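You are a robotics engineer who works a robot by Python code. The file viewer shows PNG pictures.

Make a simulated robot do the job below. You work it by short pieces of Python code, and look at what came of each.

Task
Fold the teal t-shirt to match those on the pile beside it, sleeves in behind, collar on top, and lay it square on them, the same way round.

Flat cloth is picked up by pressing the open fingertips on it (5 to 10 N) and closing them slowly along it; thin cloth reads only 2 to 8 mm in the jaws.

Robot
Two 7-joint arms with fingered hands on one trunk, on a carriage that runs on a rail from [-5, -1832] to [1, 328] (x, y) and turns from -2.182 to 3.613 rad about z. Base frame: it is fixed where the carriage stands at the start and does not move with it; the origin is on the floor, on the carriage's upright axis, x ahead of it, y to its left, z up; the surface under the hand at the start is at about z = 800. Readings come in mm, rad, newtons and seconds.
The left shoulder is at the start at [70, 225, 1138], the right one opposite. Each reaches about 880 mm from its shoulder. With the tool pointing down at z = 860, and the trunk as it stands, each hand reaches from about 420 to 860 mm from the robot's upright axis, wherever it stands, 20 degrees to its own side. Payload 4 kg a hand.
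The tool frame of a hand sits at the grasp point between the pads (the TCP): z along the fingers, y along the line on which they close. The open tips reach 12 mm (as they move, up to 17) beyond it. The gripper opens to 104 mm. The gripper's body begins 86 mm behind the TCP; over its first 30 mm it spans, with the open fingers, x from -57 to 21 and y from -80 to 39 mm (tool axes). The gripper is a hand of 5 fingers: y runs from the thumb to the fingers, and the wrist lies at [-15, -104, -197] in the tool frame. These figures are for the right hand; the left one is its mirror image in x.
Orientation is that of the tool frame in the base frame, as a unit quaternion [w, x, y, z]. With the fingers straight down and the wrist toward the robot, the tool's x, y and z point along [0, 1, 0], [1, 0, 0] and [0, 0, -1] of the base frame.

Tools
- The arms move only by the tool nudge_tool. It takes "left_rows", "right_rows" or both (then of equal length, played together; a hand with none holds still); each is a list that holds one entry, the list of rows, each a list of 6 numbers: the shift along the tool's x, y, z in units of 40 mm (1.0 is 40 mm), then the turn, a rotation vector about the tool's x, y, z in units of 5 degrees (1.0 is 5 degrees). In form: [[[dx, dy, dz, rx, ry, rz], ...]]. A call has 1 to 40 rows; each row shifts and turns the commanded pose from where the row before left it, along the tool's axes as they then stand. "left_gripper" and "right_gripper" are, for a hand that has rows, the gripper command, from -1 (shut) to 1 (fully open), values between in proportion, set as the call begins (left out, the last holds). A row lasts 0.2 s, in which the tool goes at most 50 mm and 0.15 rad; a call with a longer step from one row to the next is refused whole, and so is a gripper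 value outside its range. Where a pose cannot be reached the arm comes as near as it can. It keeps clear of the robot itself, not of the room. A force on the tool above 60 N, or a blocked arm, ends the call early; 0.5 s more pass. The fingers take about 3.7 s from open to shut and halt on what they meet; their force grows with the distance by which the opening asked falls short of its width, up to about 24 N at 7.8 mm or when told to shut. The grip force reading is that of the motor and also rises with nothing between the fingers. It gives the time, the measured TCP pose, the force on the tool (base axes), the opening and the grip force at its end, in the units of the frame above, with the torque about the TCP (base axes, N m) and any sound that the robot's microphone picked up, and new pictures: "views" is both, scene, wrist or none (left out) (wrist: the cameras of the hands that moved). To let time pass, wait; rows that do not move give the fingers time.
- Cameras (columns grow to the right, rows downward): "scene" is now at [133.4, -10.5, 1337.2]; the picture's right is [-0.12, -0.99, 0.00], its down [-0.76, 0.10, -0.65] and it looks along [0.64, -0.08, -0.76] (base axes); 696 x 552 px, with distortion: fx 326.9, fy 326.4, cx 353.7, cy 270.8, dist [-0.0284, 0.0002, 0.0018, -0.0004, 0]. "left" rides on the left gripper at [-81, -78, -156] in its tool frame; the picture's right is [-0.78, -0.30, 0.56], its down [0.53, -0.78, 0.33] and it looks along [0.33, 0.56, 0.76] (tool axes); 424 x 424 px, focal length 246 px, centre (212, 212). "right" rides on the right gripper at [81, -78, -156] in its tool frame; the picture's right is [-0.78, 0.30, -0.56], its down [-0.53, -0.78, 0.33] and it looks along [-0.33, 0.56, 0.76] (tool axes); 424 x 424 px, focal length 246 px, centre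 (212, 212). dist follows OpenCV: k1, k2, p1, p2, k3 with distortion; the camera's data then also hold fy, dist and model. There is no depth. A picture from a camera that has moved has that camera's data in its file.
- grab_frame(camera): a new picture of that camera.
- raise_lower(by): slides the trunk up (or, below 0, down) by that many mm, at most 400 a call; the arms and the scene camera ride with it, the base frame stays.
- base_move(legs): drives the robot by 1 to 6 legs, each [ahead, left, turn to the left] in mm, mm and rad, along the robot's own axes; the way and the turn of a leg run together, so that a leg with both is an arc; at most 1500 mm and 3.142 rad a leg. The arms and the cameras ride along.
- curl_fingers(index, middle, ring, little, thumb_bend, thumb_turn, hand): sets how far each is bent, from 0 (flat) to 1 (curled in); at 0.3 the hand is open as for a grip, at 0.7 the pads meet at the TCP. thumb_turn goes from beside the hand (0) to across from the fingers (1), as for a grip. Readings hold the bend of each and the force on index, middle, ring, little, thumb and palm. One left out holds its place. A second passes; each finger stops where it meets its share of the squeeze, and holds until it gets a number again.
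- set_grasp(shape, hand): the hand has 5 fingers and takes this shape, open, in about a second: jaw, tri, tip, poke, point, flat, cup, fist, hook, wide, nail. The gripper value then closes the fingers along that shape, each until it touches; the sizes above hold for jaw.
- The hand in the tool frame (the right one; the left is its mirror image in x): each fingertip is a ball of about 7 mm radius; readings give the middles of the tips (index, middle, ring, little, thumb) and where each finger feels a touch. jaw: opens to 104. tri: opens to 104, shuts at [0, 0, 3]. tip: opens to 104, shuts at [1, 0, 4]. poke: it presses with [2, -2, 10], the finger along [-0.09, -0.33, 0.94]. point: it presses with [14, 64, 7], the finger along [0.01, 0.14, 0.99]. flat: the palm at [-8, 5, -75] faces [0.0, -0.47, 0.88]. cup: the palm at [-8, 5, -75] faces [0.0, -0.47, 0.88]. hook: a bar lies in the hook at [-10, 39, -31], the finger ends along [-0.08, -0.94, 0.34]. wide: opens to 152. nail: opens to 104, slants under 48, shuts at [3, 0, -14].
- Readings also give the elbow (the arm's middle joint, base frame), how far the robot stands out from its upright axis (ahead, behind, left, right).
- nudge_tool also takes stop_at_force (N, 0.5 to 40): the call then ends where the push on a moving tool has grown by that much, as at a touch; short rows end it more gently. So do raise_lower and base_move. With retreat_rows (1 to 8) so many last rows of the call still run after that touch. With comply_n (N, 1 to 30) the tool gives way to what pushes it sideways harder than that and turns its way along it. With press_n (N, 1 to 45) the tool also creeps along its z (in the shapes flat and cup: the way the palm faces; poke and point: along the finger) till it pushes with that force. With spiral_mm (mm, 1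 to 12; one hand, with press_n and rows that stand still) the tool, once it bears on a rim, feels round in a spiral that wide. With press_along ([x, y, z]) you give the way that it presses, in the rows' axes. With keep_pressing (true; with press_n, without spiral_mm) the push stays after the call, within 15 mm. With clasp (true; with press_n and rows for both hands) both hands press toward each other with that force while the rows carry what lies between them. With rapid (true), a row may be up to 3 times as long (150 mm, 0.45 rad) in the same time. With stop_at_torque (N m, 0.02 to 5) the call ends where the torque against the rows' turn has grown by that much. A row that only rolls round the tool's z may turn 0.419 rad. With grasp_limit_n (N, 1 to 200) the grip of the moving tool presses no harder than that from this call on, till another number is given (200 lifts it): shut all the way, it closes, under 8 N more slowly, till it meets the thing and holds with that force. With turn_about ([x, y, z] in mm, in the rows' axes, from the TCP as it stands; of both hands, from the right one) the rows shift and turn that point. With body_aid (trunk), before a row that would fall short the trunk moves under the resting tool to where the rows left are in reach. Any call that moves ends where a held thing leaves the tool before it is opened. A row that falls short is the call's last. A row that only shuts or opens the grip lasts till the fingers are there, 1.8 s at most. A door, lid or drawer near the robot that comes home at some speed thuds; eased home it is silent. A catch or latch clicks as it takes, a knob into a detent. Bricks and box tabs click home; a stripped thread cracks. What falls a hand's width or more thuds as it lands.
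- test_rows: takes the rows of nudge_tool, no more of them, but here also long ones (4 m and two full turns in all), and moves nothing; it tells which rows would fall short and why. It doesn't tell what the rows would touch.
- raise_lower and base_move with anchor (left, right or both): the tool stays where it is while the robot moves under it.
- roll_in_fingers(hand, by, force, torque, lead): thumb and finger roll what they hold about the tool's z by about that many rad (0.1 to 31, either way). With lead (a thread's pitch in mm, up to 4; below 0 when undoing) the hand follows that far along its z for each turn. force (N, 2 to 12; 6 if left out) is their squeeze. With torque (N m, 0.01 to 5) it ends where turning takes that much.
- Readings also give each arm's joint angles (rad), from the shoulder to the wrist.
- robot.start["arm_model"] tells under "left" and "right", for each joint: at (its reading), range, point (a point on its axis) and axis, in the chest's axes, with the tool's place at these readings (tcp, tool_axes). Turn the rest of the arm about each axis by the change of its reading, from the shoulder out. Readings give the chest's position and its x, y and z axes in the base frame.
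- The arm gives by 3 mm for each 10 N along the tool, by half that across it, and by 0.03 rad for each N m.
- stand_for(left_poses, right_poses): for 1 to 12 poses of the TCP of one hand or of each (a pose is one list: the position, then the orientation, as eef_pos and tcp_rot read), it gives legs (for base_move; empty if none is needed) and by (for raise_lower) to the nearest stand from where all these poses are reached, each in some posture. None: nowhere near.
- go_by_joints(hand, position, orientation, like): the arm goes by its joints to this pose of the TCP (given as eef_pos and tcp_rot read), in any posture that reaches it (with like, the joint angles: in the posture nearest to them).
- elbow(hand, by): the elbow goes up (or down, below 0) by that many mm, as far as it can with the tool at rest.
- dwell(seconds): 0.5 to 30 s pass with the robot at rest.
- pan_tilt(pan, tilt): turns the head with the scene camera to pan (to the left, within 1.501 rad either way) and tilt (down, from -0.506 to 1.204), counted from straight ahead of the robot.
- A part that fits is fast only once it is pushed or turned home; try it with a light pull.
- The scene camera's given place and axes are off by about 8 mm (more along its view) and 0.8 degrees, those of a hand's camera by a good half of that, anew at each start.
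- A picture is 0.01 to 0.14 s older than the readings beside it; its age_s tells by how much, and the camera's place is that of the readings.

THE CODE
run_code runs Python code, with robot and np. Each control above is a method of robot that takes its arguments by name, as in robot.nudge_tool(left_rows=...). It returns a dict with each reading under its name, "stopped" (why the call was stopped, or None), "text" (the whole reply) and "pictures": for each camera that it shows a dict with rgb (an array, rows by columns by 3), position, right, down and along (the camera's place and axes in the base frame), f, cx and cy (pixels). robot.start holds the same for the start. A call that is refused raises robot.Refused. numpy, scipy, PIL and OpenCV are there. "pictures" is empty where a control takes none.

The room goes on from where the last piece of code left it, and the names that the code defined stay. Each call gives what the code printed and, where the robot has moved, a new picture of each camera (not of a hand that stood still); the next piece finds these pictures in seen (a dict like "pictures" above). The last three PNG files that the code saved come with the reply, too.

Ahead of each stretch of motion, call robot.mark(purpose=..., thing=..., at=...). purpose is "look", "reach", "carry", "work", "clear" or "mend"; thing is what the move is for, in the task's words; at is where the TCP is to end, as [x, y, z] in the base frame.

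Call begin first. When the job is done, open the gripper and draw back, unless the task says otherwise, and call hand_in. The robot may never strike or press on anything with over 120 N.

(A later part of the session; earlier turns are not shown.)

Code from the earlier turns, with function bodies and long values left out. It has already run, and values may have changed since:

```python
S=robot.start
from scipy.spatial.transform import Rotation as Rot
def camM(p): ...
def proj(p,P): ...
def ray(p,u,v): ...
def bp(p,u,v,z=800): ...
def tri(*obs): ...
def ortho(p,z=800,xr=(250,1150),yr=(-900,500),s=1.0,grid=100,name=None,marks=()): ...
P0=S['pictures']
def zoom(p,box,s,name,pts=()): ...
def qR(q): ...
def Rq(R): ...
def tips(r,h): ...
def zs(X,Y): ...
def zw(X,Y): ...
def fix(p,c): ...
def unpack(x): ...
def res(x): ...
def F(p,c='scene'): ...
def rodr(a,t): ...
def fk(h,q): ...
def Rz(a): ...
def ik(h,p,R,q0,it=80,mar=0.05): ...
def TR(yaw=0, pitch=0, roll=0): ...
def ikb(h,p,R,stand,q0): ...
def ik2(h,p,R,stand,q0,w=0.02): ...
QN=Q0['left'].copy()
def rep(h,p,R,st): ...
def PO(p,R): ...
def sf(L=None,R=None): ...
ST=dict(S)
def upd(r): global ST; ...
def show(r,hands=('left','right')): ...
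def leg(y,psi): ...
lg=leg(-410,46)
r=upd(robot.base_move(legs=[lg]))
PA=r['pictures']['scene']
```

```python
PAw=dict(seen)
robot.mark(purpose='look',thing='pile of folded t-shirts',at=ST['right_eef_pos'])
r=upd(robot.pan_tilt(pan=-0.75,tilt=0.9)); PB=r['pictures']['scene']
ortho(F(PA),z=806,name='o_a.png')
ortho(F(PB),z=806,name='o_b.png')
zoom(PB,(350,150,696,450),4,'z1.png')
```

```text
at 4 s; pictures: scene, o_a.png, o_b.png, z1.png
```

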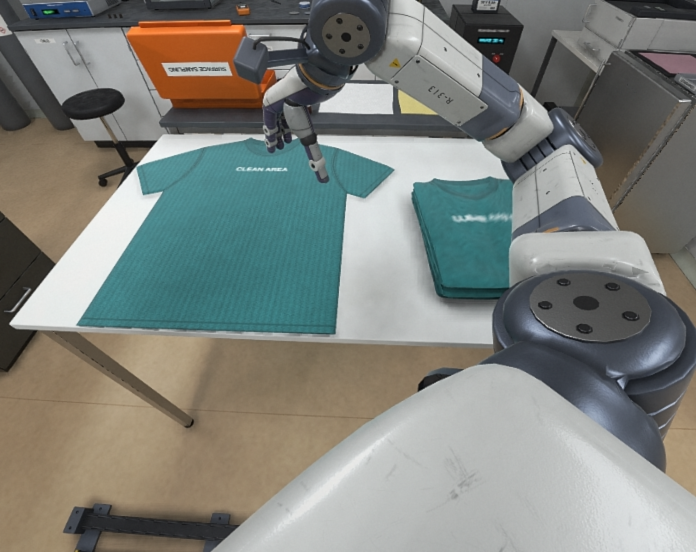

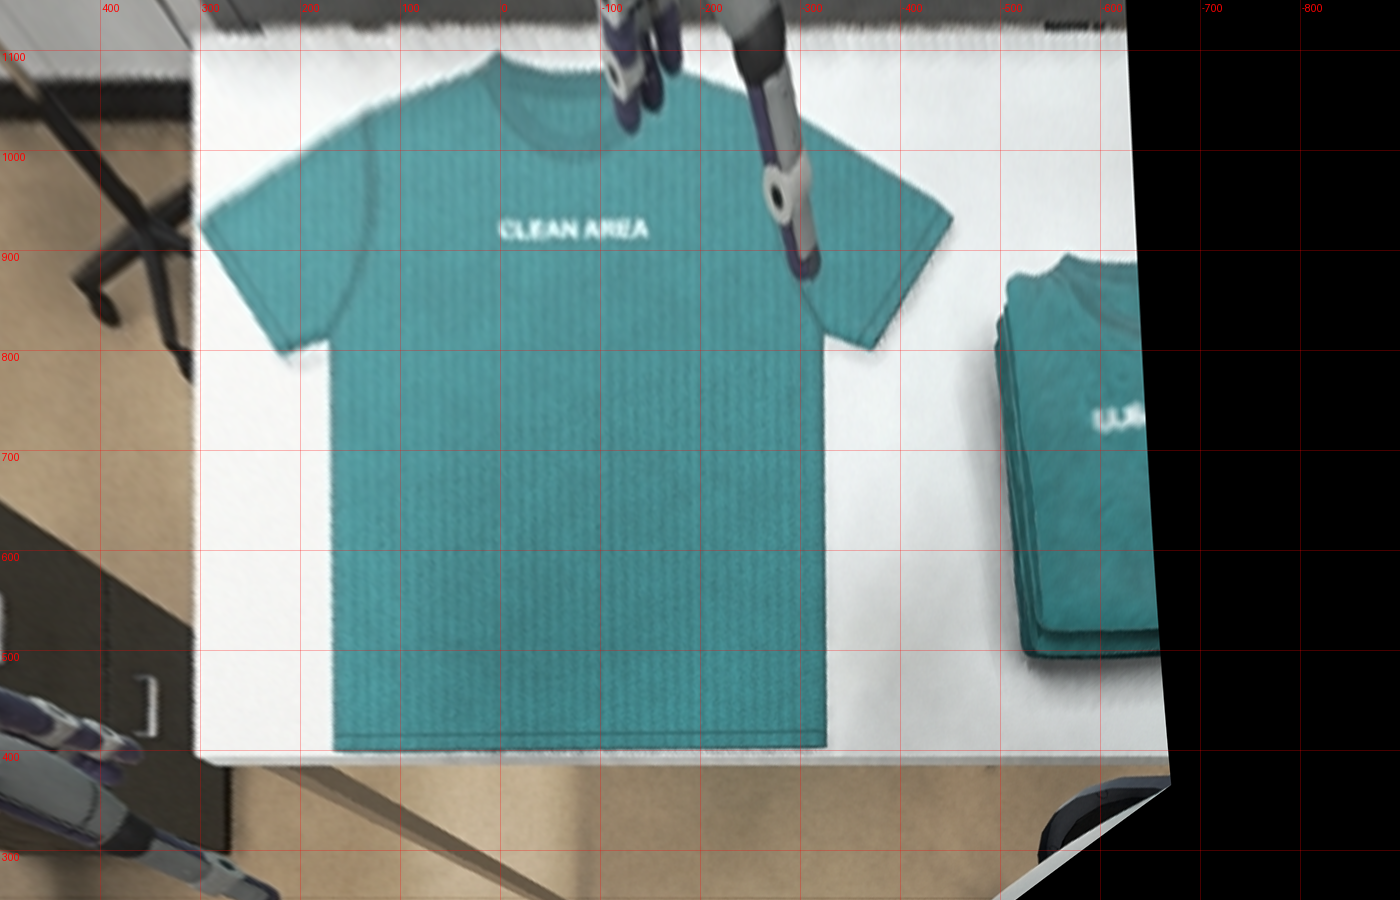

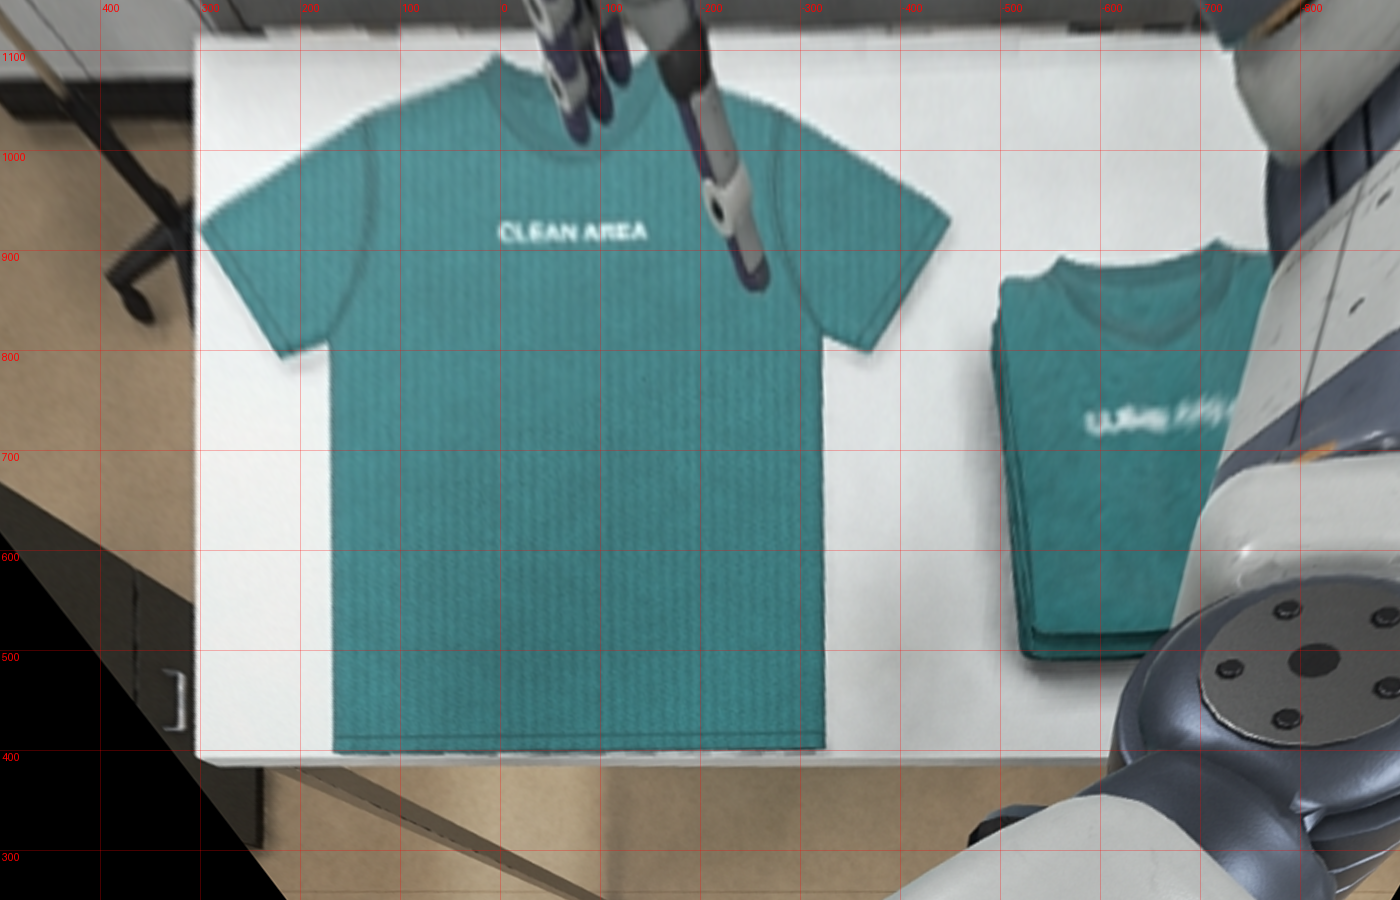

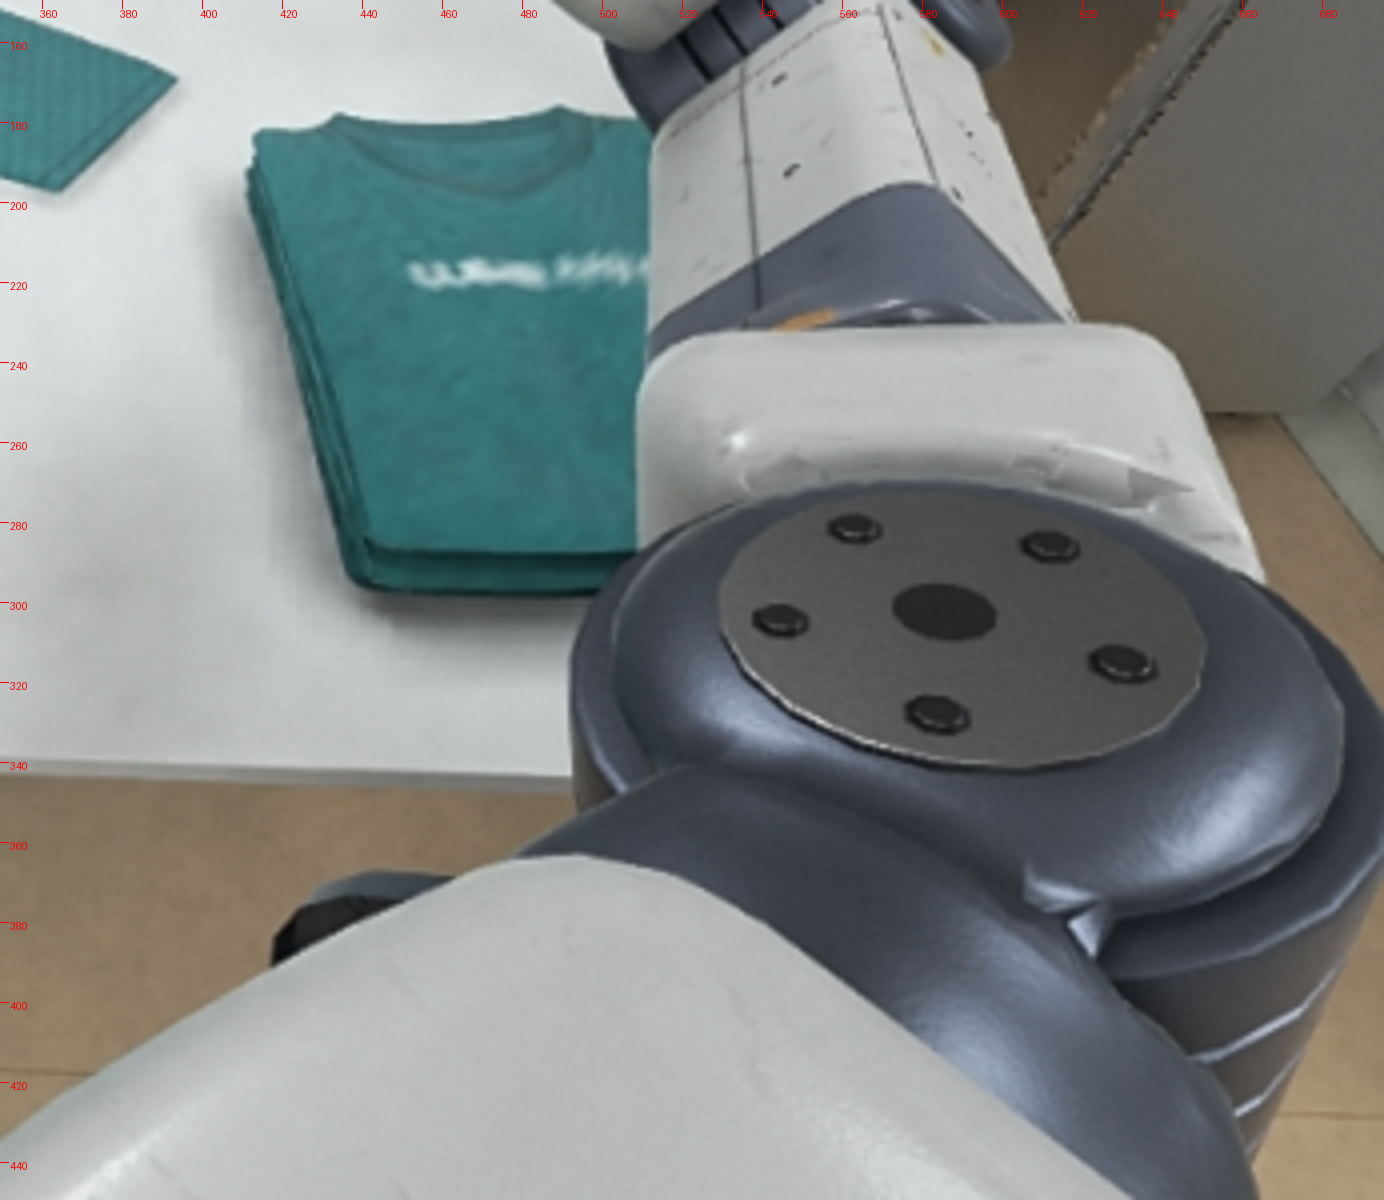

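```python
a=lambda X,Y:(F(P0['scene']),460+X/5-.5,130+Y/5-.5)
b=lambda X,Y:(F(PB),350+X/4-.5,150+Y/4-.5)
print('neckL',tri(a(253,242),b(335,113)))
print('farL',tri(a(195,274),b(255,132)))
print('nearL',tri(a(585,716),b(368,545)))
print('C',tri(a(462,412),b(411,272)))
for z in (840,845,850):
    c=[bp(*a(*p),z) for p in [(195,274),(635,212),(1121,612),(585,716)]]
    print(z,np.round(c).tolist(),np.linalg.norm(c[0]-c[1]).round(),np.linalg.norm(c[2]-c[3]).round())
from scipy.interpolate import CubicSpline,PchipInterpolator
def cur(h): return np.array(ST[h+'_eef_pos'],float),qR(ST[h+'_tcp_rot'])
def ease(t): 
    a=.25;v=1/(1-a)
    return np.where(t<a,v*t*t/(2*a),np.where(t>1-a,1-v*(1-t)**2/(2*a),v*(t-a/2)))
def sample(h,wps,n,ts=None,start=None):
    p0,R0=start or cur(h); Ps=np.array([p0]+[np.array(w[0],float) for w in wps]); Rs=[R0]
    for w in wps: Rs.append(w[1] if w[1] is not None else Rs[-1])
    rv=np.array([Rot.from_matrix(R@R0.T).as_rotvec() for R in Rs])
    if ts is None:
        d=np.maximum(np.linalg.norm(np.diff(Ps,axis=0),axis=1),np.linalg.norm(np.diff(rv,axis=0),axis=1)*300)+1e-3
        ts=np.r_[0,np.cumsum(d)]/d.sum()
    t=ease(np.arange(1,n+1)/n)
    return [(p,Rot.from_rotvec(v).as_matrix()@R0) for p,v in zip(PchipInterpolator(ts,Ps)(t),PchipInterpolator(ts,rv)(t))]
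def torows(h,poses,start=None):
    p,R=start or cur(h);rows=[]
    for p2,R2 in poses:
        rows.append([float(v) for v in np.r_[R.T@(p2-p)/40,np.degrees(Rot.from_matrix(R.T@R2).as_rotvec())/5]]);p,R=p2,R2
    return rows
def plan(L=None,R=None,v=35,w=6.5,n=None,ts=None):
    for k in ([n] if n else range(2,41)):
        rows={h:torows(h,sample(h,wp,k,ts)) for h,wp in(('left',L),('right',R)) if wp}
        A=np.vstack(list(rows.values()))
        if np.linalg.norm(A[:,:3],axis=1).max()*40<=v and np.linalg.norm(A[:,3:],axis=1).max()*5<=w: break
    return {h+'_rows':[r] for h,r in rows.items()}
def test(kw):
    r=robot.test_rows(**kw); print(len(list(kw.values())[0][0]),'rows:',r['text'])
def go(kw,**o):
    r=upd(robot.nudge_tool(**kw,**o)); show(r,[k[:-5] for k in kw]); return r
def gv(wd): return wd/52-1
stA=(-408,46.2,1138)
qw,e,er,ps=ik2('right',[800,-235,930],TR(80,0,-8),stA,QN);print(qw,e,ps[3],ps[5])
test(plan(L=[([390,-170,930],TR(80)),([425,-217,850],TR(88)),([425,-217,812],TR(88))]))
test(plan(L=[([390,-170,930],TR(80)),([425,-217,850],TR(88)),([425,-217,812],TR(88)),([400,-217,870],TR(88)),([280,-217,930],TR(85))]))
```

```text
neckL (array([ 836.013, -544.155,  845.436]), [0.1, 0.1])
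farL (array([ 796.649, -488.625,  856.53 ]), [0.3, 0.3])
nearL (array([ 491.052, -521.051,  845.991]), [1.9, 1.9])
C (array([ 669.903, -564.977,  857.568]), [0.0, 0.0])
840 [[819.0, -504.0, 840.0], [846.0, -784.0, 840.0], [520.0, -808.0, 840.0], [498.0, -528.0, 840.0]] 281.0 281.0
845 [[812.0, -500.0, 845.0], [838.0, -777.0, 845.0], [516.0, -800.0, 845.0], [494.0, -523.0, 845.0]] 278.0 278.0
850 [[805.0, -495.0, 850.0], [831.0, -769.0, 850.0], [512.0, -792.0, 850.0], [490.0, -518.0, 850.0]] 276.0 275.0
[ 1.215  0.963 -0.955  1.083  1.492 -1.14  -0.643] 0.001899952129479125 [ 542.947 -556.704 1076.454] [ 769.424 -335.552 1127.388]
18 rows: left hand would fall short: row 15, 16, 17 (row 15: the arm would meet the robot's body; short by 8.0 mm and 0.0 rad; the last pose is in reach with the trunk moved by -50.0 mm; with body_aid the robot looks for a place from which the rows are in reach)
left fingertips at the last pose, as now bent (base frame): [[433.0, -159.0, 809.0], [416.0, -158.0, 808.0], [399.0, -156.0, 812.0], [384.0, -159.0, 831.0], [423.0, -276.0, 810.0]]
28 rows: left hand would fall short: row 17, 18 (row 17: the arm would meet the robot's body; short by 10.0 mm and 0.0 rad; another posture of the arm reaches the last pose; with body_aid the robot looks for a place from which the rows are in reach)
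left fingertips at the last pose, as now bent (base frame): [[291.0, -159.0, 927.0], [274.0, -157.0, 926.0], [257.0, -154.0, 930.0], [242.0, -156.0, 949.0], [275.0, -275.0, 928.0]]
at 4 s; pictures: scene
```

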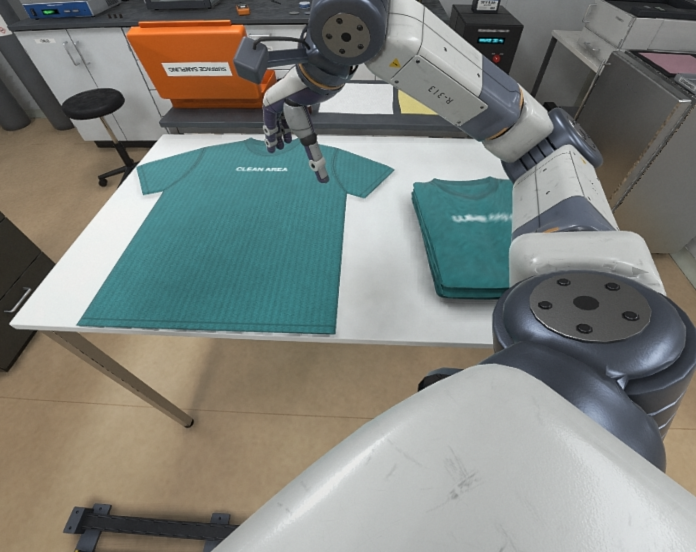

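```python
qw,e,er,ps=ik2('right',[805,-235,1000],TR(80,0,-8),stA,QN);print(qw,e,ps[3],ps[5])
robot.mark(purpose='reach',thing='teal t-shirt, shoulder',at=[805,-235,940])
r=upd(robot.go_by_joints(hand='right',position=[805,-235,1000],orientation=Rq(TR(80,0,-8)),like=[float(v) for v in qw]));show(r)
test(plan(L=[([390,-170,930],TR(80)),([425,-217,850],TR(88)),([425,-217,812],TR(88))]))
test(plan(L=[([390,-170,930],TR(80)),([425,-217,850],TR(88)),([425,-217,812],TR(88)),([400,-217,870],TR(88)),([280,-217,930],TR(85))]))
```

```text
[ 1.418  0.959 -1.066  1.031  1.545 -1.236 -0.633] 0.0011960877955149317 [ 548.847 -548.213 1115.627] [ 774.422 -335.551 1197.388]
t 9.4 stopped: None base [-0.1, -408.1, 0.809] chest [-1.4, -407.7, 1137.9]
  left [233.1, 46.6, 1033.7] F [-0.3, 0.1, 0.0] w 103.6 gf 0.0 ff [0.1, 0.1, 0.1, 0.0, 0.0, 0.1] q [ 1.47  0.78 -1.12  2.2   1.08 -1.76  1.25]
  right [804.7, -234.6, 1000.1] F [0.0, 0.0, 0.5] w 103.7 gf 0.1 ff [0.0, 0.1, 0.0, 0.0, 0.0, 0.0] q [ 1.39  0.95 -1.    1.02  1.5  -1.26 -0.64]
18 rows: left hand would fall short: row 15, 16, 17 (row 15: the arm would meet the robot's body; short by 8.0 mm and 0.0 rad; the last pose is in reach with the trunk moved by -50.0 mm; with body_aid the robot looks for a place from which the rows are in reach)
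left fingertips at the last pose, as now bent (base frame): [[433.0, -159.0, 809.0], [416.0, -158.0, 808.0], [399.0, -156.0, 812.0], [384.0, -159.0, 831.0], [423.0, -276.0, 810.0]]
28 rows: left hand would fall short: row 17, 18 (row 17: the arm would meet the robot's body; short by 18.0 mm and 0.0 rad; another posture of the arm reaches the last pose; with body_aid the robot looks for a place from which the rows are in reach)
left fingertips at the last pose, as now bent (base frame): [[291.0, -160.0, 927.0], [274.0, -157.0, 926.0], [257.0, -155.0, 930.0], [242.0, -156.0, 949.0], [275.0, -276.0, 928.0]]
at 9 s; pictures: scene, right
```

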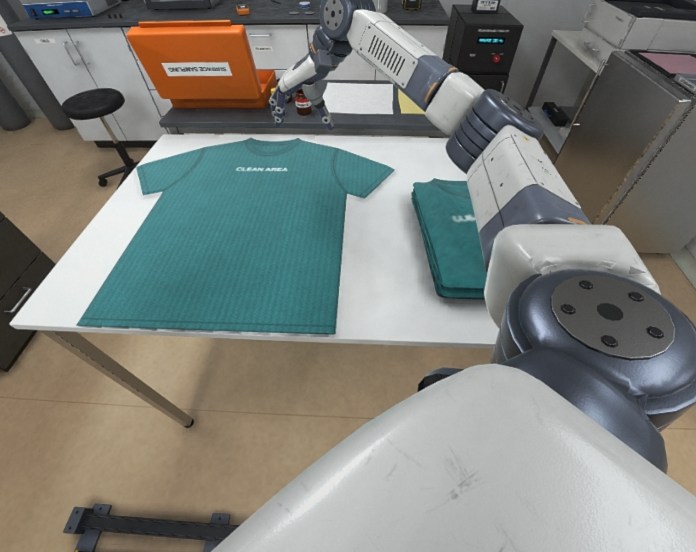

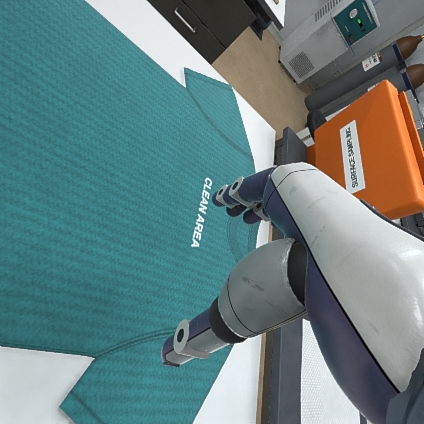

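```python
def tst(kw):
    r=robot.test_rows(**kw); return ' / '.join(l for l in r['text'].split('\n') if 'fingertips' not in l)
for dz in (60,80,100):
    print(dz,tst(plan(L=[([390,-170,930+dz],TR(80)),([425,-215,850+dz],TR(88)),([425,-215,805+dz],TR(88))])))
    print(dz,tst(plan(L=[([390,-170,930+dz],TR(80)),([425,-215,850+dz],TR(88)),([425,-215,808+dz],TR(88)),([400,-215,860+dz],TR(88)),([260,-210,910+dz],TR(88))],v=45)))
    for x,yaw,roll in ((820,85,-5),(845,80,-8),(870,75,-10)):
        print(dz,x,tst(plan(R=[([x,-212,805+dz],TR(yaw,0,roll))])))
```

```text
60 every row is in reach
60 every row is in reach
60 820 every row is in reach
60 845 every row is in reach
60 870 every row is in reach
80 every row is in reach
80 every row is in reach
80 820 every row is in reach
80 845 every row is in reach
80 870 every row is in reach
100 every row is in reach
100 every row is in reach
100 820 every row is in reach
100 845 every row is in reach
100 870 every row is in reach
at 9 s; pictures: scene
```

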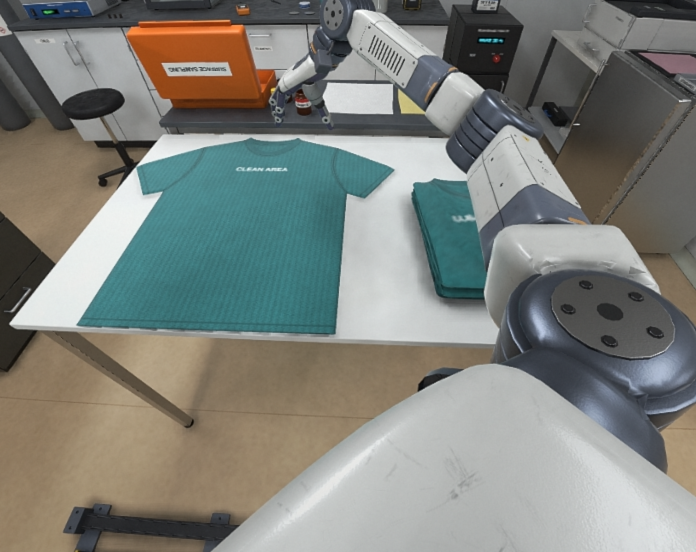

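```python
robot.mark(purpose='reach',thing='teal t-shirt, hem',at=[426,-217,835])
r=upd(robot.raise_lower(by=-75));show(r)
kw=plan(L=[([385,-165,900],TR(80)),([426,-217,838],TR(88))]);print(tst(kw))
r=go(kw,left_gripper=gv(58),views='both')
print(r['left_fingertips'],tips(r,'left').round(1),r['left_elbow'],r['right_elbow'])
ortho(F(r['pictures']['left'],'left'),z=805,xr=(330,630),yr=(-400,0),s=2.5,grid=50,name='o_l.png',marks=list(tips(r,'left')))
```

```text
t 10.9 stopped: None base [-0.1, -408.1, 0.809] chest [-1.6, -408.0, 1061.8]
  left [232.8, 46.4, 958.9] F [0.0, 0.1, 0.6] w 103.6 gf 0.1 ff [0.0, 0.0, 0.1, 0.1, 0.0, 0.0] q [ 1.47  0.78 -1.12  2.2   1.09 -1.76  1.24]
  right [804.8, -235.4, 925.7] F [0.1, -0.2, 0.7] w 103.7 gf 0.0 ff [0.0, 0.1, 0.0, 0.0, 0.1, 0.1] q [ 1.39  0.95 -1.    1.03  1.51 -1.26 -0.64]
every row is in reach
t 14.2 stopped: None base [-0.1, -408.1, 0.809] chest [-1.4, -407.8, 1062.5]
  left [425.6, -217.1, 837.7] F [-0.1, 0.0, 0.1] w 57.5 gf 0.0 ff [0.1, 0.0, 0.0, 0.0, 0.0, 0.0] q [ 1.6  -0.38 -1.68  1.36  1.21 -1.96  2.41]
[[-6.1, 35.3, 3.8], [11.0, 36.2, 3.8], [27.0, 36.6, -0.1], [41.4, 35.6, -10.8], [-0.3, -36.8, 3.0]] [[ 432.9 -182.   834. ]
 [ 415.8 -180.5  834.1]
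 [ 399.9 -179.6  838. ]
 [ 385.5 -180.2  848.7]
 [ 424.6 -253.9  834.6]] [201.0, -79.0, 1070.0] [548.0, -545.0, 1035.0]
at 14 s; pictures: scene, right, left, o_l.png
```

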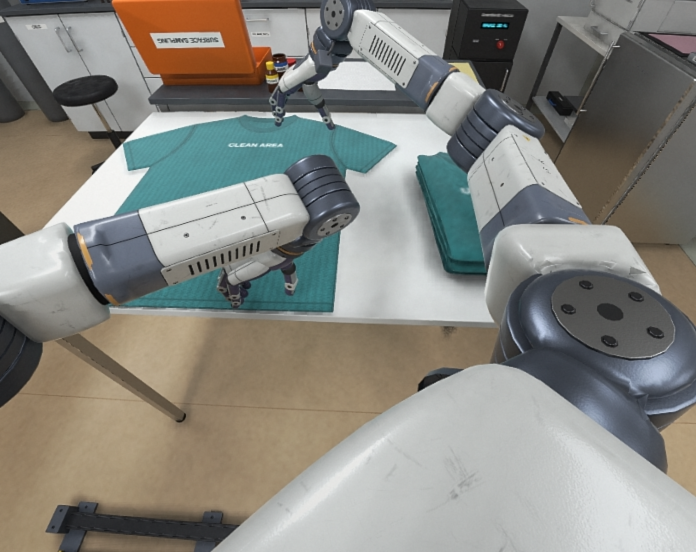

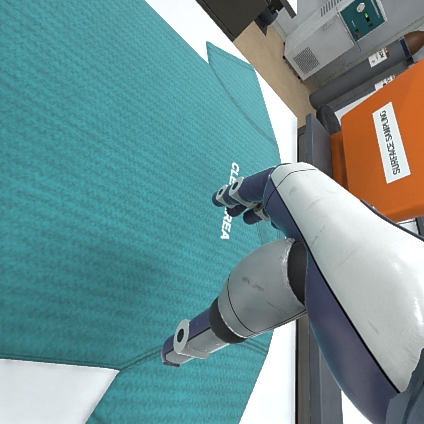

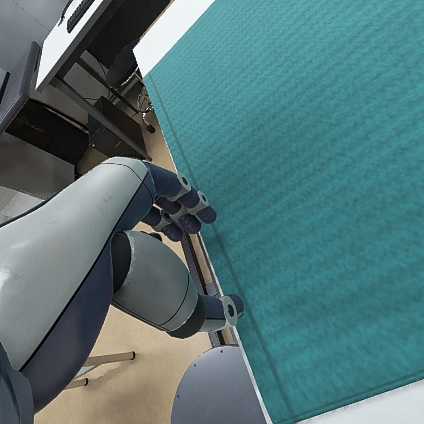

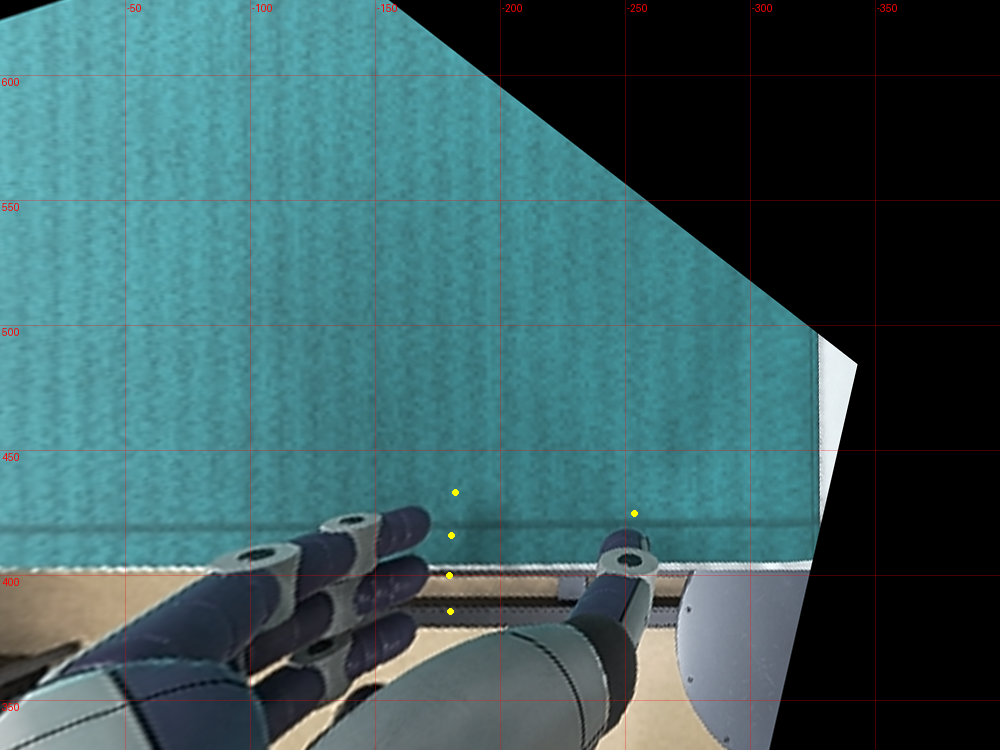

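```python
robot.mark(purpose='reach',thing='teal t-shirt, hem',at=[430,-219,812])
p0,R0=cur('left')
poses=[(np.array(p,float),TR(88)) for p in [(429,-218.5,828),(430,-219,820),(430,-219,816),(430,-219,813),(430,-219,810),(430,-219,807),(430,-219,804)]]
kw={'left_rows':[torows('left',poses)]};print(tst(kw))
r=go(kw,stop_at_force=3,views='wrist')
print(tips(r,'left').round(1))
```

```text
left hand would fall short: row 1, 2 (row 1: the arm would meet the robot's body; short by 8.0 mm and 0.0 rad; no clear posture reaches the last pose from here; it does with the tool turned by [-0.262, 0.017, 0.0] rad about the base axes; with body_aid the robot looks for a place from which the rows are in reach)
t 14.8 stopped: None base [-0.1, -408.1, 0.809] chest [-1.3, -407.9, 1062.5]
  left [426.7, -217.0, 835.7] F [0.4, 0.0, 0.5] w 57.5 gf 0.1 ff [0.0, 0.1, 0.0, 0.0, 0.0, 0.0] q [ 1.6  -0.38 -1.69  1.36  1.2  -1.96  2.4 ]
[[ 434.  -181.9  832. ]
 [ 416.9 -180.4  832. ]
 [ 401.  -179.5  835.9]
 [ 386.5 -180.1  846.6]
 [ 425.7 -253.8  832.6]]
at 15 s; pictures: scene
```

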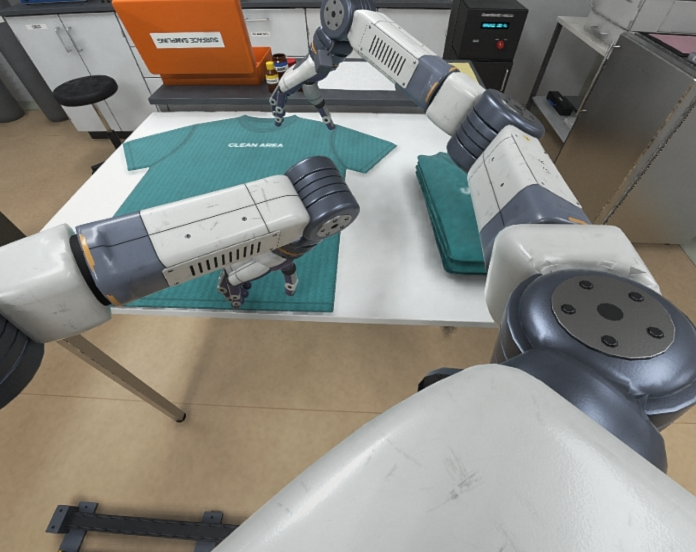

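```python
for yaw,pitch,roll in [(82,0,0),(76,0,0),(70,0,0),(88,0,5),(88,0,-5),(82,0,5),(82,0,-5),(82,0,8),(88,-4,0),(88,4,0)]:
    R1=TR(yaw,pitch,roll)
    kw=plan(L=[([428,-218,828],R1),([430,-219,802],R1)],v=8,w=4)
    print((yaw,pitch,roll),tst(kw)[:110],'|',rep('left',[430,-219,804],R1,(-408,46.3,1062)))
for stx in [(-408,40,1062),(-440,43,1062),(-440,46,1062),(-408,46.3,1020)]:
    print(stx,rep('left',[430,-219,804],TR(88),stx),rep('right',[840,-210,806],TR(80,0,-8),stx))
```

```text
(82, 0, 0) every row is in reach | L e0/0.00 q[ 1.6 -0.4 -1.8  1.4  1.2 -1.8  2.4] sw532 el[ 202.  -76. 1062.] wr_r410
(76, 0, 0) every row is in reach | L e0/0.00 q[ 1.7 -0.4 -1.8  1.4  1.2 -1.8  2.3] sw521 el[ 200.  -72. 1082.] wr_r401
(70, 0, 0) every row is in reach | L e0/0.00 q[ 1.6 -0.3 -1.8  1.5  1.2 -1.7  2.2] sw510 el[ 196.  -62. 1080.] wr_r392
(88, 0, 5) left hand would fall short: row 5, 6, 7, 8, 9 (row 5: the arm would meet the robot's body; short by 3.0 mm and | L e10/0.03 q[ 1.5 -0.4 -1.7  1.3  1.1 -2.   2.3] sw546 el[ 201.  -77. 1035.] wr_r429
(88, 0, -5) every row is in reach | L e0/0.00 q[ 1.6 -0.4 -1.8  1.4  1.2 -1.8  2.5] sw526 el[ 202.  -76. 1071.] wr_r403
(82, 0, 5) left hand would fall short: row 8, 9, 10, 11 (row 8: the arm would meet the robot's body; short by 4.0 mm and  | L e5/0.01 q[ 1.5 -0.4 -1.7  1.3  1.1 -2.   2.2] sw543 el[ 201.  -77. 1028.] wr_r423
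(82, 0, -5) every row is in reach | L e0/0.00 q[ 1.6 -0.3 -1.8  1.5  1.2 -1.8  2.5] sw515 el[ 199.  -69. 1080.] wr_r394
(82, 0, 8) left hand would fall short: row 10, 11, 12, 13 (row 10: the arm would meet the robot's body; short by 5.0 mm a | L e10/0.03 q[ 1.5 -0.4 -1.7  1.3  1.1 -2.   2.2] sw546 el[ 201.  -77. 1033.] wr_r428
(88, -4, 0) every row is in reach | L e0/0.00 q[ 1.6 -0.4 -1.8  1.4  1.3 -1.8  2.4] sw540 el[ 202.  -76. 1075.] wr_r424
(88, 4, 0) left hand would fall short: row 4, 5, 6, 7, 8 (row 4: the arm would meet the robot's body; short by 4.0 mm and | L e10/0.03 q[ 1.5 -0.4 -1.7  1.4  1.1 -2.   2.4] sw534 el[ 201.  -77. 1037.] wr_r410
(-408, 40, 1062) L e0/0.00 q[ 1.7 -0.3 -1.9  1.4  1.4 -1.8  2.6] sw523 el[ 228.  -80. 1103.] wr_r420 R e0/0.00 q[ 1.3  0.5 -0.8  0.4  1.3 -1.1 -1. ] sw654 el[ 523. -456. 1000.] wr_r815
(-440, 43, 1062) L e0/0.00 q[ 1.7 -0.3 -1.9  1.4  1.4 -1.8  2.5] sw526 el[ 209.  -94. 1099.] wr_r428 R e0/0.00 q[ 1.3  0.5 -0.8  0.4  1.3 -1.1 -1. ] sw656 el[ 526. -461. 1003.] wr_r820
(-440, 46, 1062) L e0/0.00 q[ 1.7 -0.3 -1.9  1.4  1.3 -1.8  2.4] sw536 el[ 199.  -99. 1089.] wr_r428 R e0/0.00 q[ 1.3  0.6 -0.8  0.5  1.3 -1.1 -0.9] sw646 el[ 536. -478.  990.] wr_r820
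(-408, 46.3, 1020) L e2/0.01 q[ 1.6 -0.4 -1.7  1.4  1.2 -2.   2.4] sw537 el[ 202.  -76. 1027.] wr_r418 R e0/0.00 q[ 1.3  0.8 -0.9  0.7  1.4 -1.2 -0.8] sw632 el[ 546. -489.  963.] wr_r815
at 15 s; pictures: scene
```

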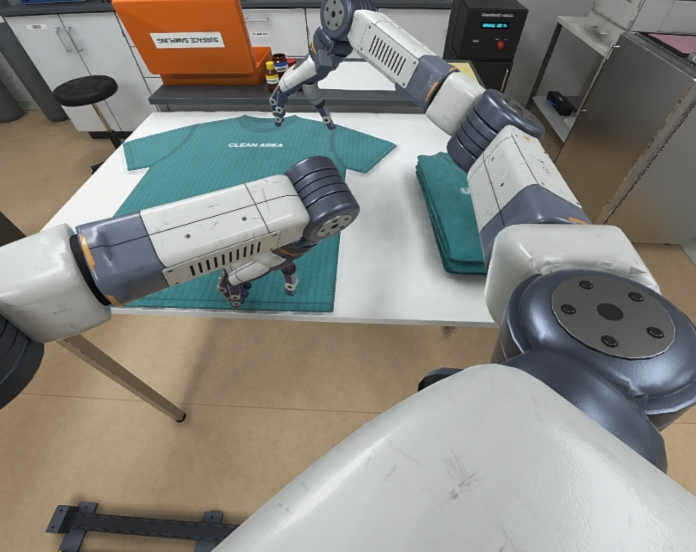

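```python
RL=TR(80,-1,0)
poses=[(np.array((428.5,-218,829.)),TR(84,-.5)),(np.array((430,-219,821.)),RL)]+[(np.array((430,-219,z),float),RL) for z in (817,814,811,808,805,802)]
kw={'left_rows':[torows('left',poses)]};t=tst(kw);print(t)
if 'every' in t:
    r=go(kw,stop_at_force=3,views='wrist')
    print(tips(r,'left').round(1))
```

```text
every row is in reach
t 16.7 stopped: stopped in row 6 (left hand): the force on the tool changed by as much as was asked; the commanded pose now lies on the row's line, as far along as the tool got base [-0.1, -408.1, 0.809] chest [-1.6, -407.9, 1060.8]
  left [429.9, -219.2, 814.7] F [0.6, 0.1, 1.8] w 57.7 gf 0.1 ff [0.0, 0.0, 0.1, 0.1, 0.0, 0.1] q [ 1.58 -0.35 -1.72  1.42  1.15 -1.86  2.32]
[[ 442.  -185.6  810.2]
 [ 425.3 -181.7  810.1]
 [ 409.7 -178.5  814. ]
 [ 395.3 -176.8  824.6]
 [ 423.8 -255.5  812.4]]
at 17 s; pictures: scene, left
```

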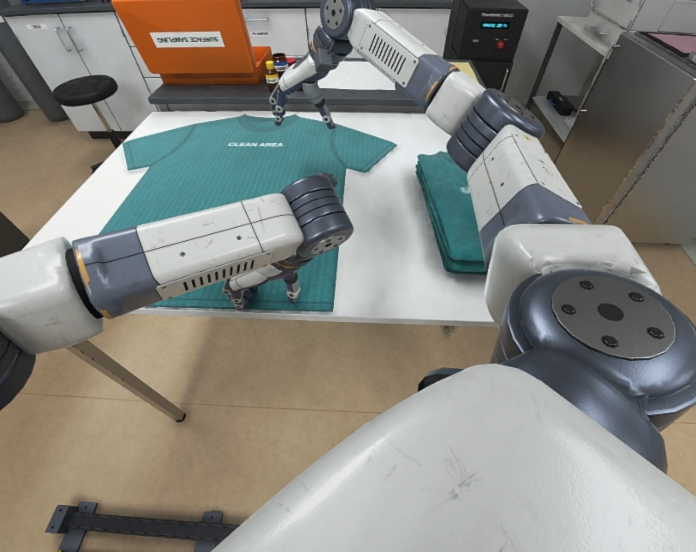

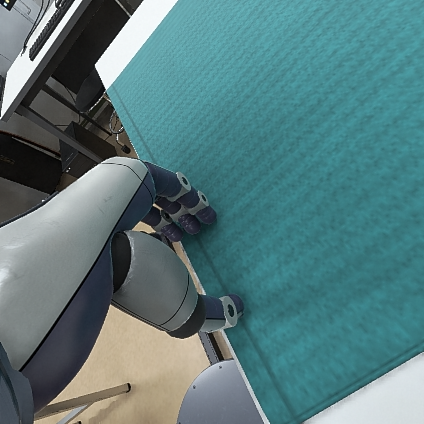

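```python
robot.mark(purpose='work',thing='teal t-shirt, hem',at=[430,-219,812])
p0,R0=cur('left')
RL=TR(80,0.6,0)
poses=[(p0,RL)]*5
kw={'left_rows':[torows('left',poses)]};t=tst(kw);print(t)
r=go(kw,press_n=7,views='wrist')
print(r['text'])
print(tips(r,'left').round(1))
```

```text
every row is in reach
t 17.8 stopped: None base [-0.1, -408.1, 0.809] chest [-1.9, -408.0, 1060.9]
  left [430.1, -219.7, 813.4] F [-0.3, 0.8, 6.9] w 57.8 gf 0.0 ff [0.1, 0.0, 0.1, 0.0, 0.0, 0.0] q [ 1.58 -0.37 -1.73  1.4   1.14 -1.87  2.32]
time_s: 17.8
left_eef_pos: [430.1, -219.7, 813.4]
left_tcp_rot: [0.0, 0.087, 0.996, 0.003]
left_force: [-0.3, 0.8, 6.9]
left_mean force: [0.06, 0.63, 5.32]
left_wrist_torque: [-0.08, 0.04, -0.02]
left_grip_width: 57.8
left_gripper_force: 0.0
left_shape: jaw
left_bend: [0.48, 0.48, 0.48, 0.48, 0.48, 1.0]
left_finger forces: [0.1, 0.0, 0.1, 0.0, 0.0, 0.0]
left_fingertips: [[-6.1, 35.3, 3.8], [11.0, 36.2, 3.8], [27.0, 36.6, -0.1], [41.4, 35.6, -10.8], [-0.3, -36.8, 3.0]]
left_joint angles: [1.58, -0.367, -1.733, 1.405, 1.14, -1.873, 2.321]
left_elbow: [200.0, -74.0, 1060.0]
right_eef_pos: [804.5, -235.1, 925.3]
right_tcp_rot: [0.07, 0.087, 0.994, -0.006]
right_force: [-0.1, 0.1, 0.5]
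right_mean force: [-0.13, 0.06, 0.52]
right_wrist_torque: [-0.04, -0.01, -0.01]
right_grip_width: 103.7
right_gripper_force: 0.0
right_shape: jaw
right_bend: [0.3, 0.3, 0.3, 0.3, 0.3, 0.97]
right_finger forces: [0.1, 0.0, 0.0, 0.0, 0.1, 0.0]
right_fingertips: [[5.7, 58.1, 3.2], [-11.3, 59.6, 3.9], [-28.1, 59.1, -0.7], [-42.6, 57.3, -19.4], [0.0, -58.8, 1.9]]
right_joint angles: [1.391, 0.949, -1.0, 1.026, 1.506, -1.264, -0.639]
right_elbow: [548.0, -544.0, 1034.0]
left joints allow a turn about the tool's z of: [3.665, 0.0]
trunk travel left (down, up): [-557.0, 383.0]
robot x, y, heading: [-0.1, -408.1, 0.809]
stands out: [780.0, 1280.0, 750.0, 1220.0]
chest position: [-1.9, -408.0, 1060.9]
chest axes: [[0.6902, 0.7236, 0.0005], [-0.7236, 0.6902, -0.0003], [-0.0006, -0.0001, 1.0]]
head pan, tilt: [-0.75, 0.901]
[[ 442.2 -186.   809.8]
 [ 425.5 -182.1  809.8]
 [ 409.9 -179.   813.7]
 [ 395.5 -177.5  824.4]
 [ 424.  -256.   810.2]]
at 18 s; pictures: scene
```

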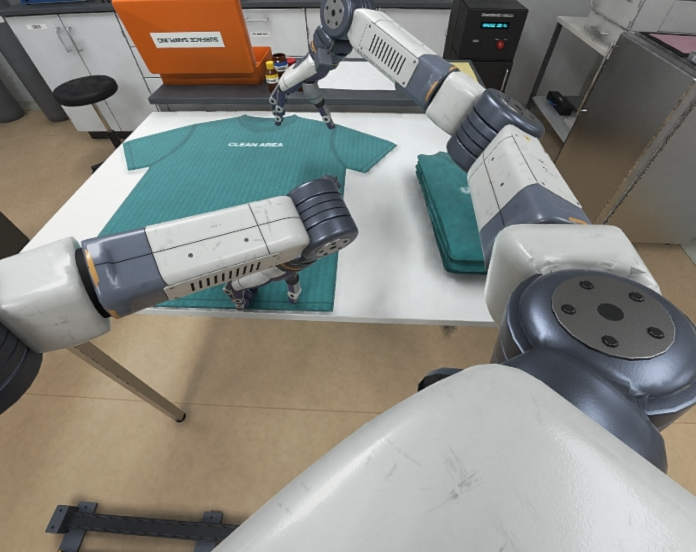

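```python
r=go({'left_rows':[[[0,0,0,0,0,0]]*13]},left_gripper=-1,press_n=7,views='both')
print(r['left_fingertips'],r['left_wrist_torque'])
zoom(r['pictures']['left'],(100,130,340,370),4,'z1.png')
zoom(r['pictures']['scene'],(170,240,370,340),6,'z2.png')
```

```text
t 23.0 stopped: None base [-0.1, -408.1, 0.809] chest [-1.9, -408.2, 1060.8]
  left [430.5, -220.0, 813.7] F [-0.1, -1.1, 6.6] w 0.0 gf 24.1 ff [0.0, 0.0, 0.0, 0.0, 0.0, 0.0] q [ 1.58 -0.36 -1.73  1.4   1.14 -1.87  2.32]
[[-6.6, 2.2, 3.9], [10.6, 2.8, 5.0], [26.7, 0.1, 1.5], [43.1, 40.3, -12.1], [0.0, -12.9, 3.8]] [-0.1, 0.04, 0.0]
at 23 s; pictures: scene, left, z1.png, z2.png
```

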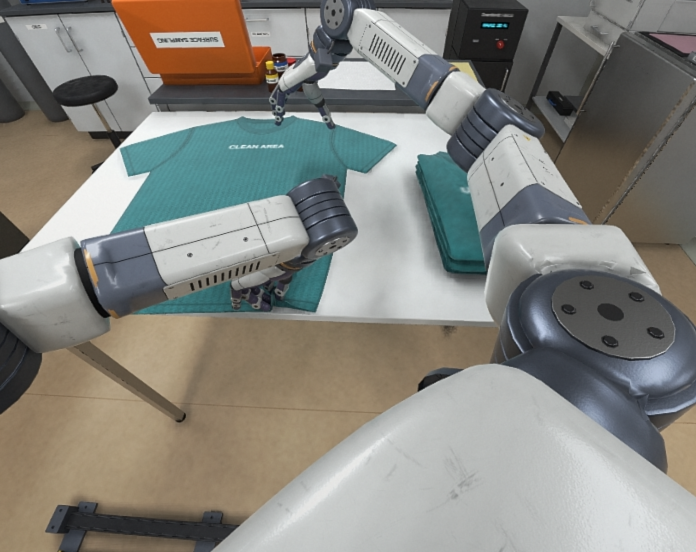

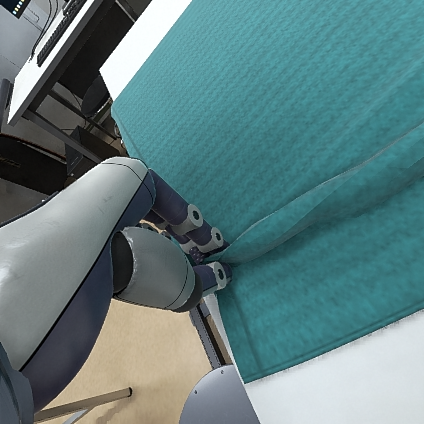

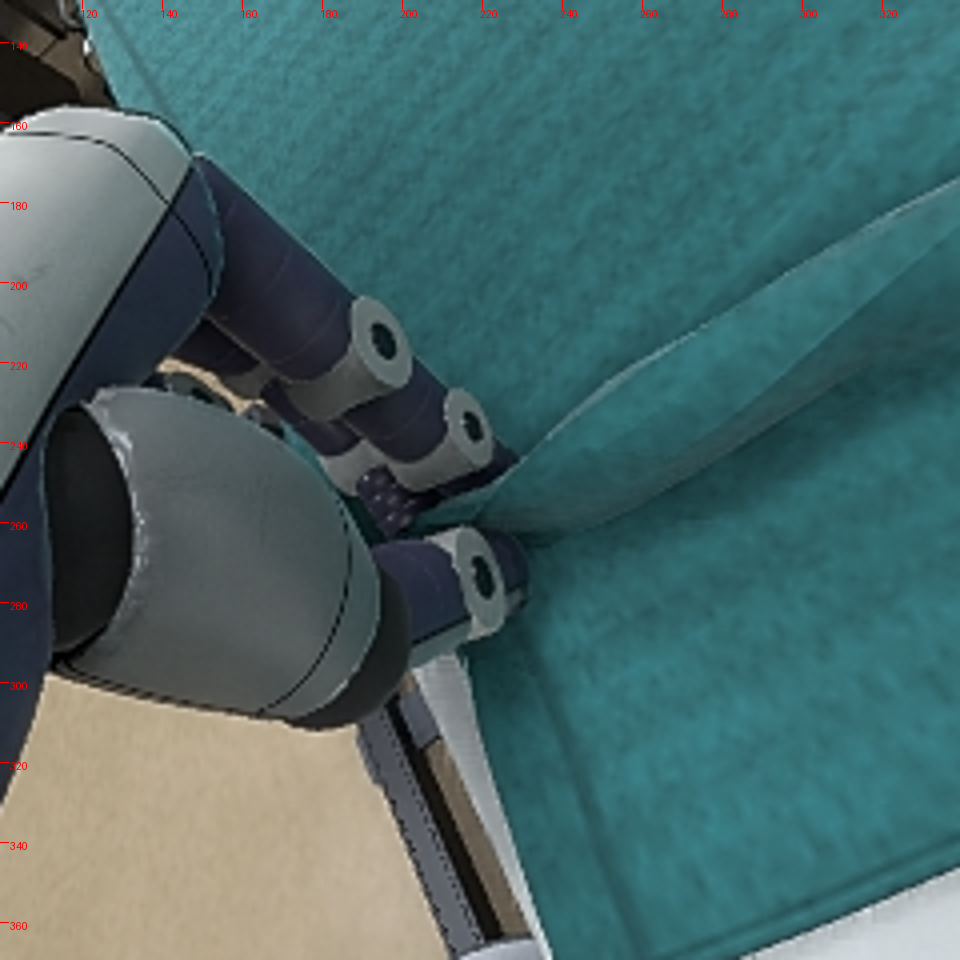

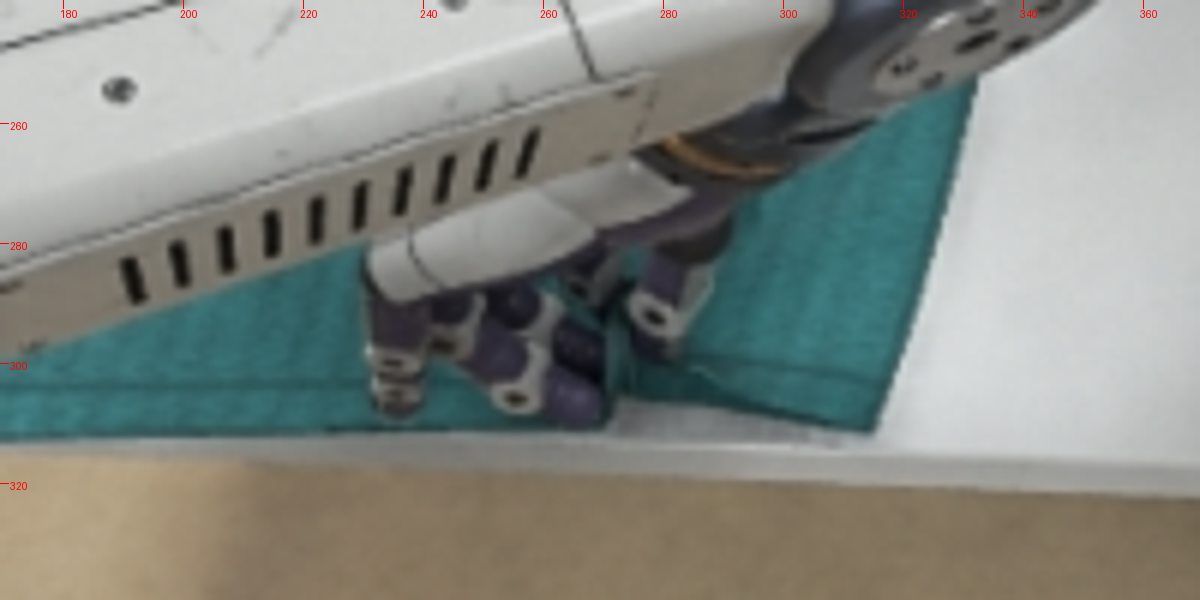

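```python
robot.mark(purpose='work',thing='teal t-shirt',at=[255,-212,865])
kw=plan(L=[([420,-219,838],TR(80)),([255,-212,865],TR(84))],v=20);t=tst(kw);print(len(kw['left_rows'][0]),t)
if 'every' in t:
    r=go(kw,views='both')
    ortho(F(r['pictures']['scene']),z=804,name='o_s.png')
    ortho(F(r['pictures']['left'],'left'),z=804,name='o_l.png')
```

```text
17 every row is in reach
t 26.8 stopped: None base [-0.1, -408.1, 0.809] chest [-1.4, -407.9, 1061.0]
  left [254.5, -211.2, 862.1] F [0.9, 0.3, -0.1] w 0.0 gf 23.5 ff [0.0, 0.1, 0.0, 0.1, 0.1, 0.0] q [ 1.73 -0.13 -1.66  2.1   1.48 -2.02  2.85]
at 27 s; pictures: scene, left, o_s.png, o_l.png
```

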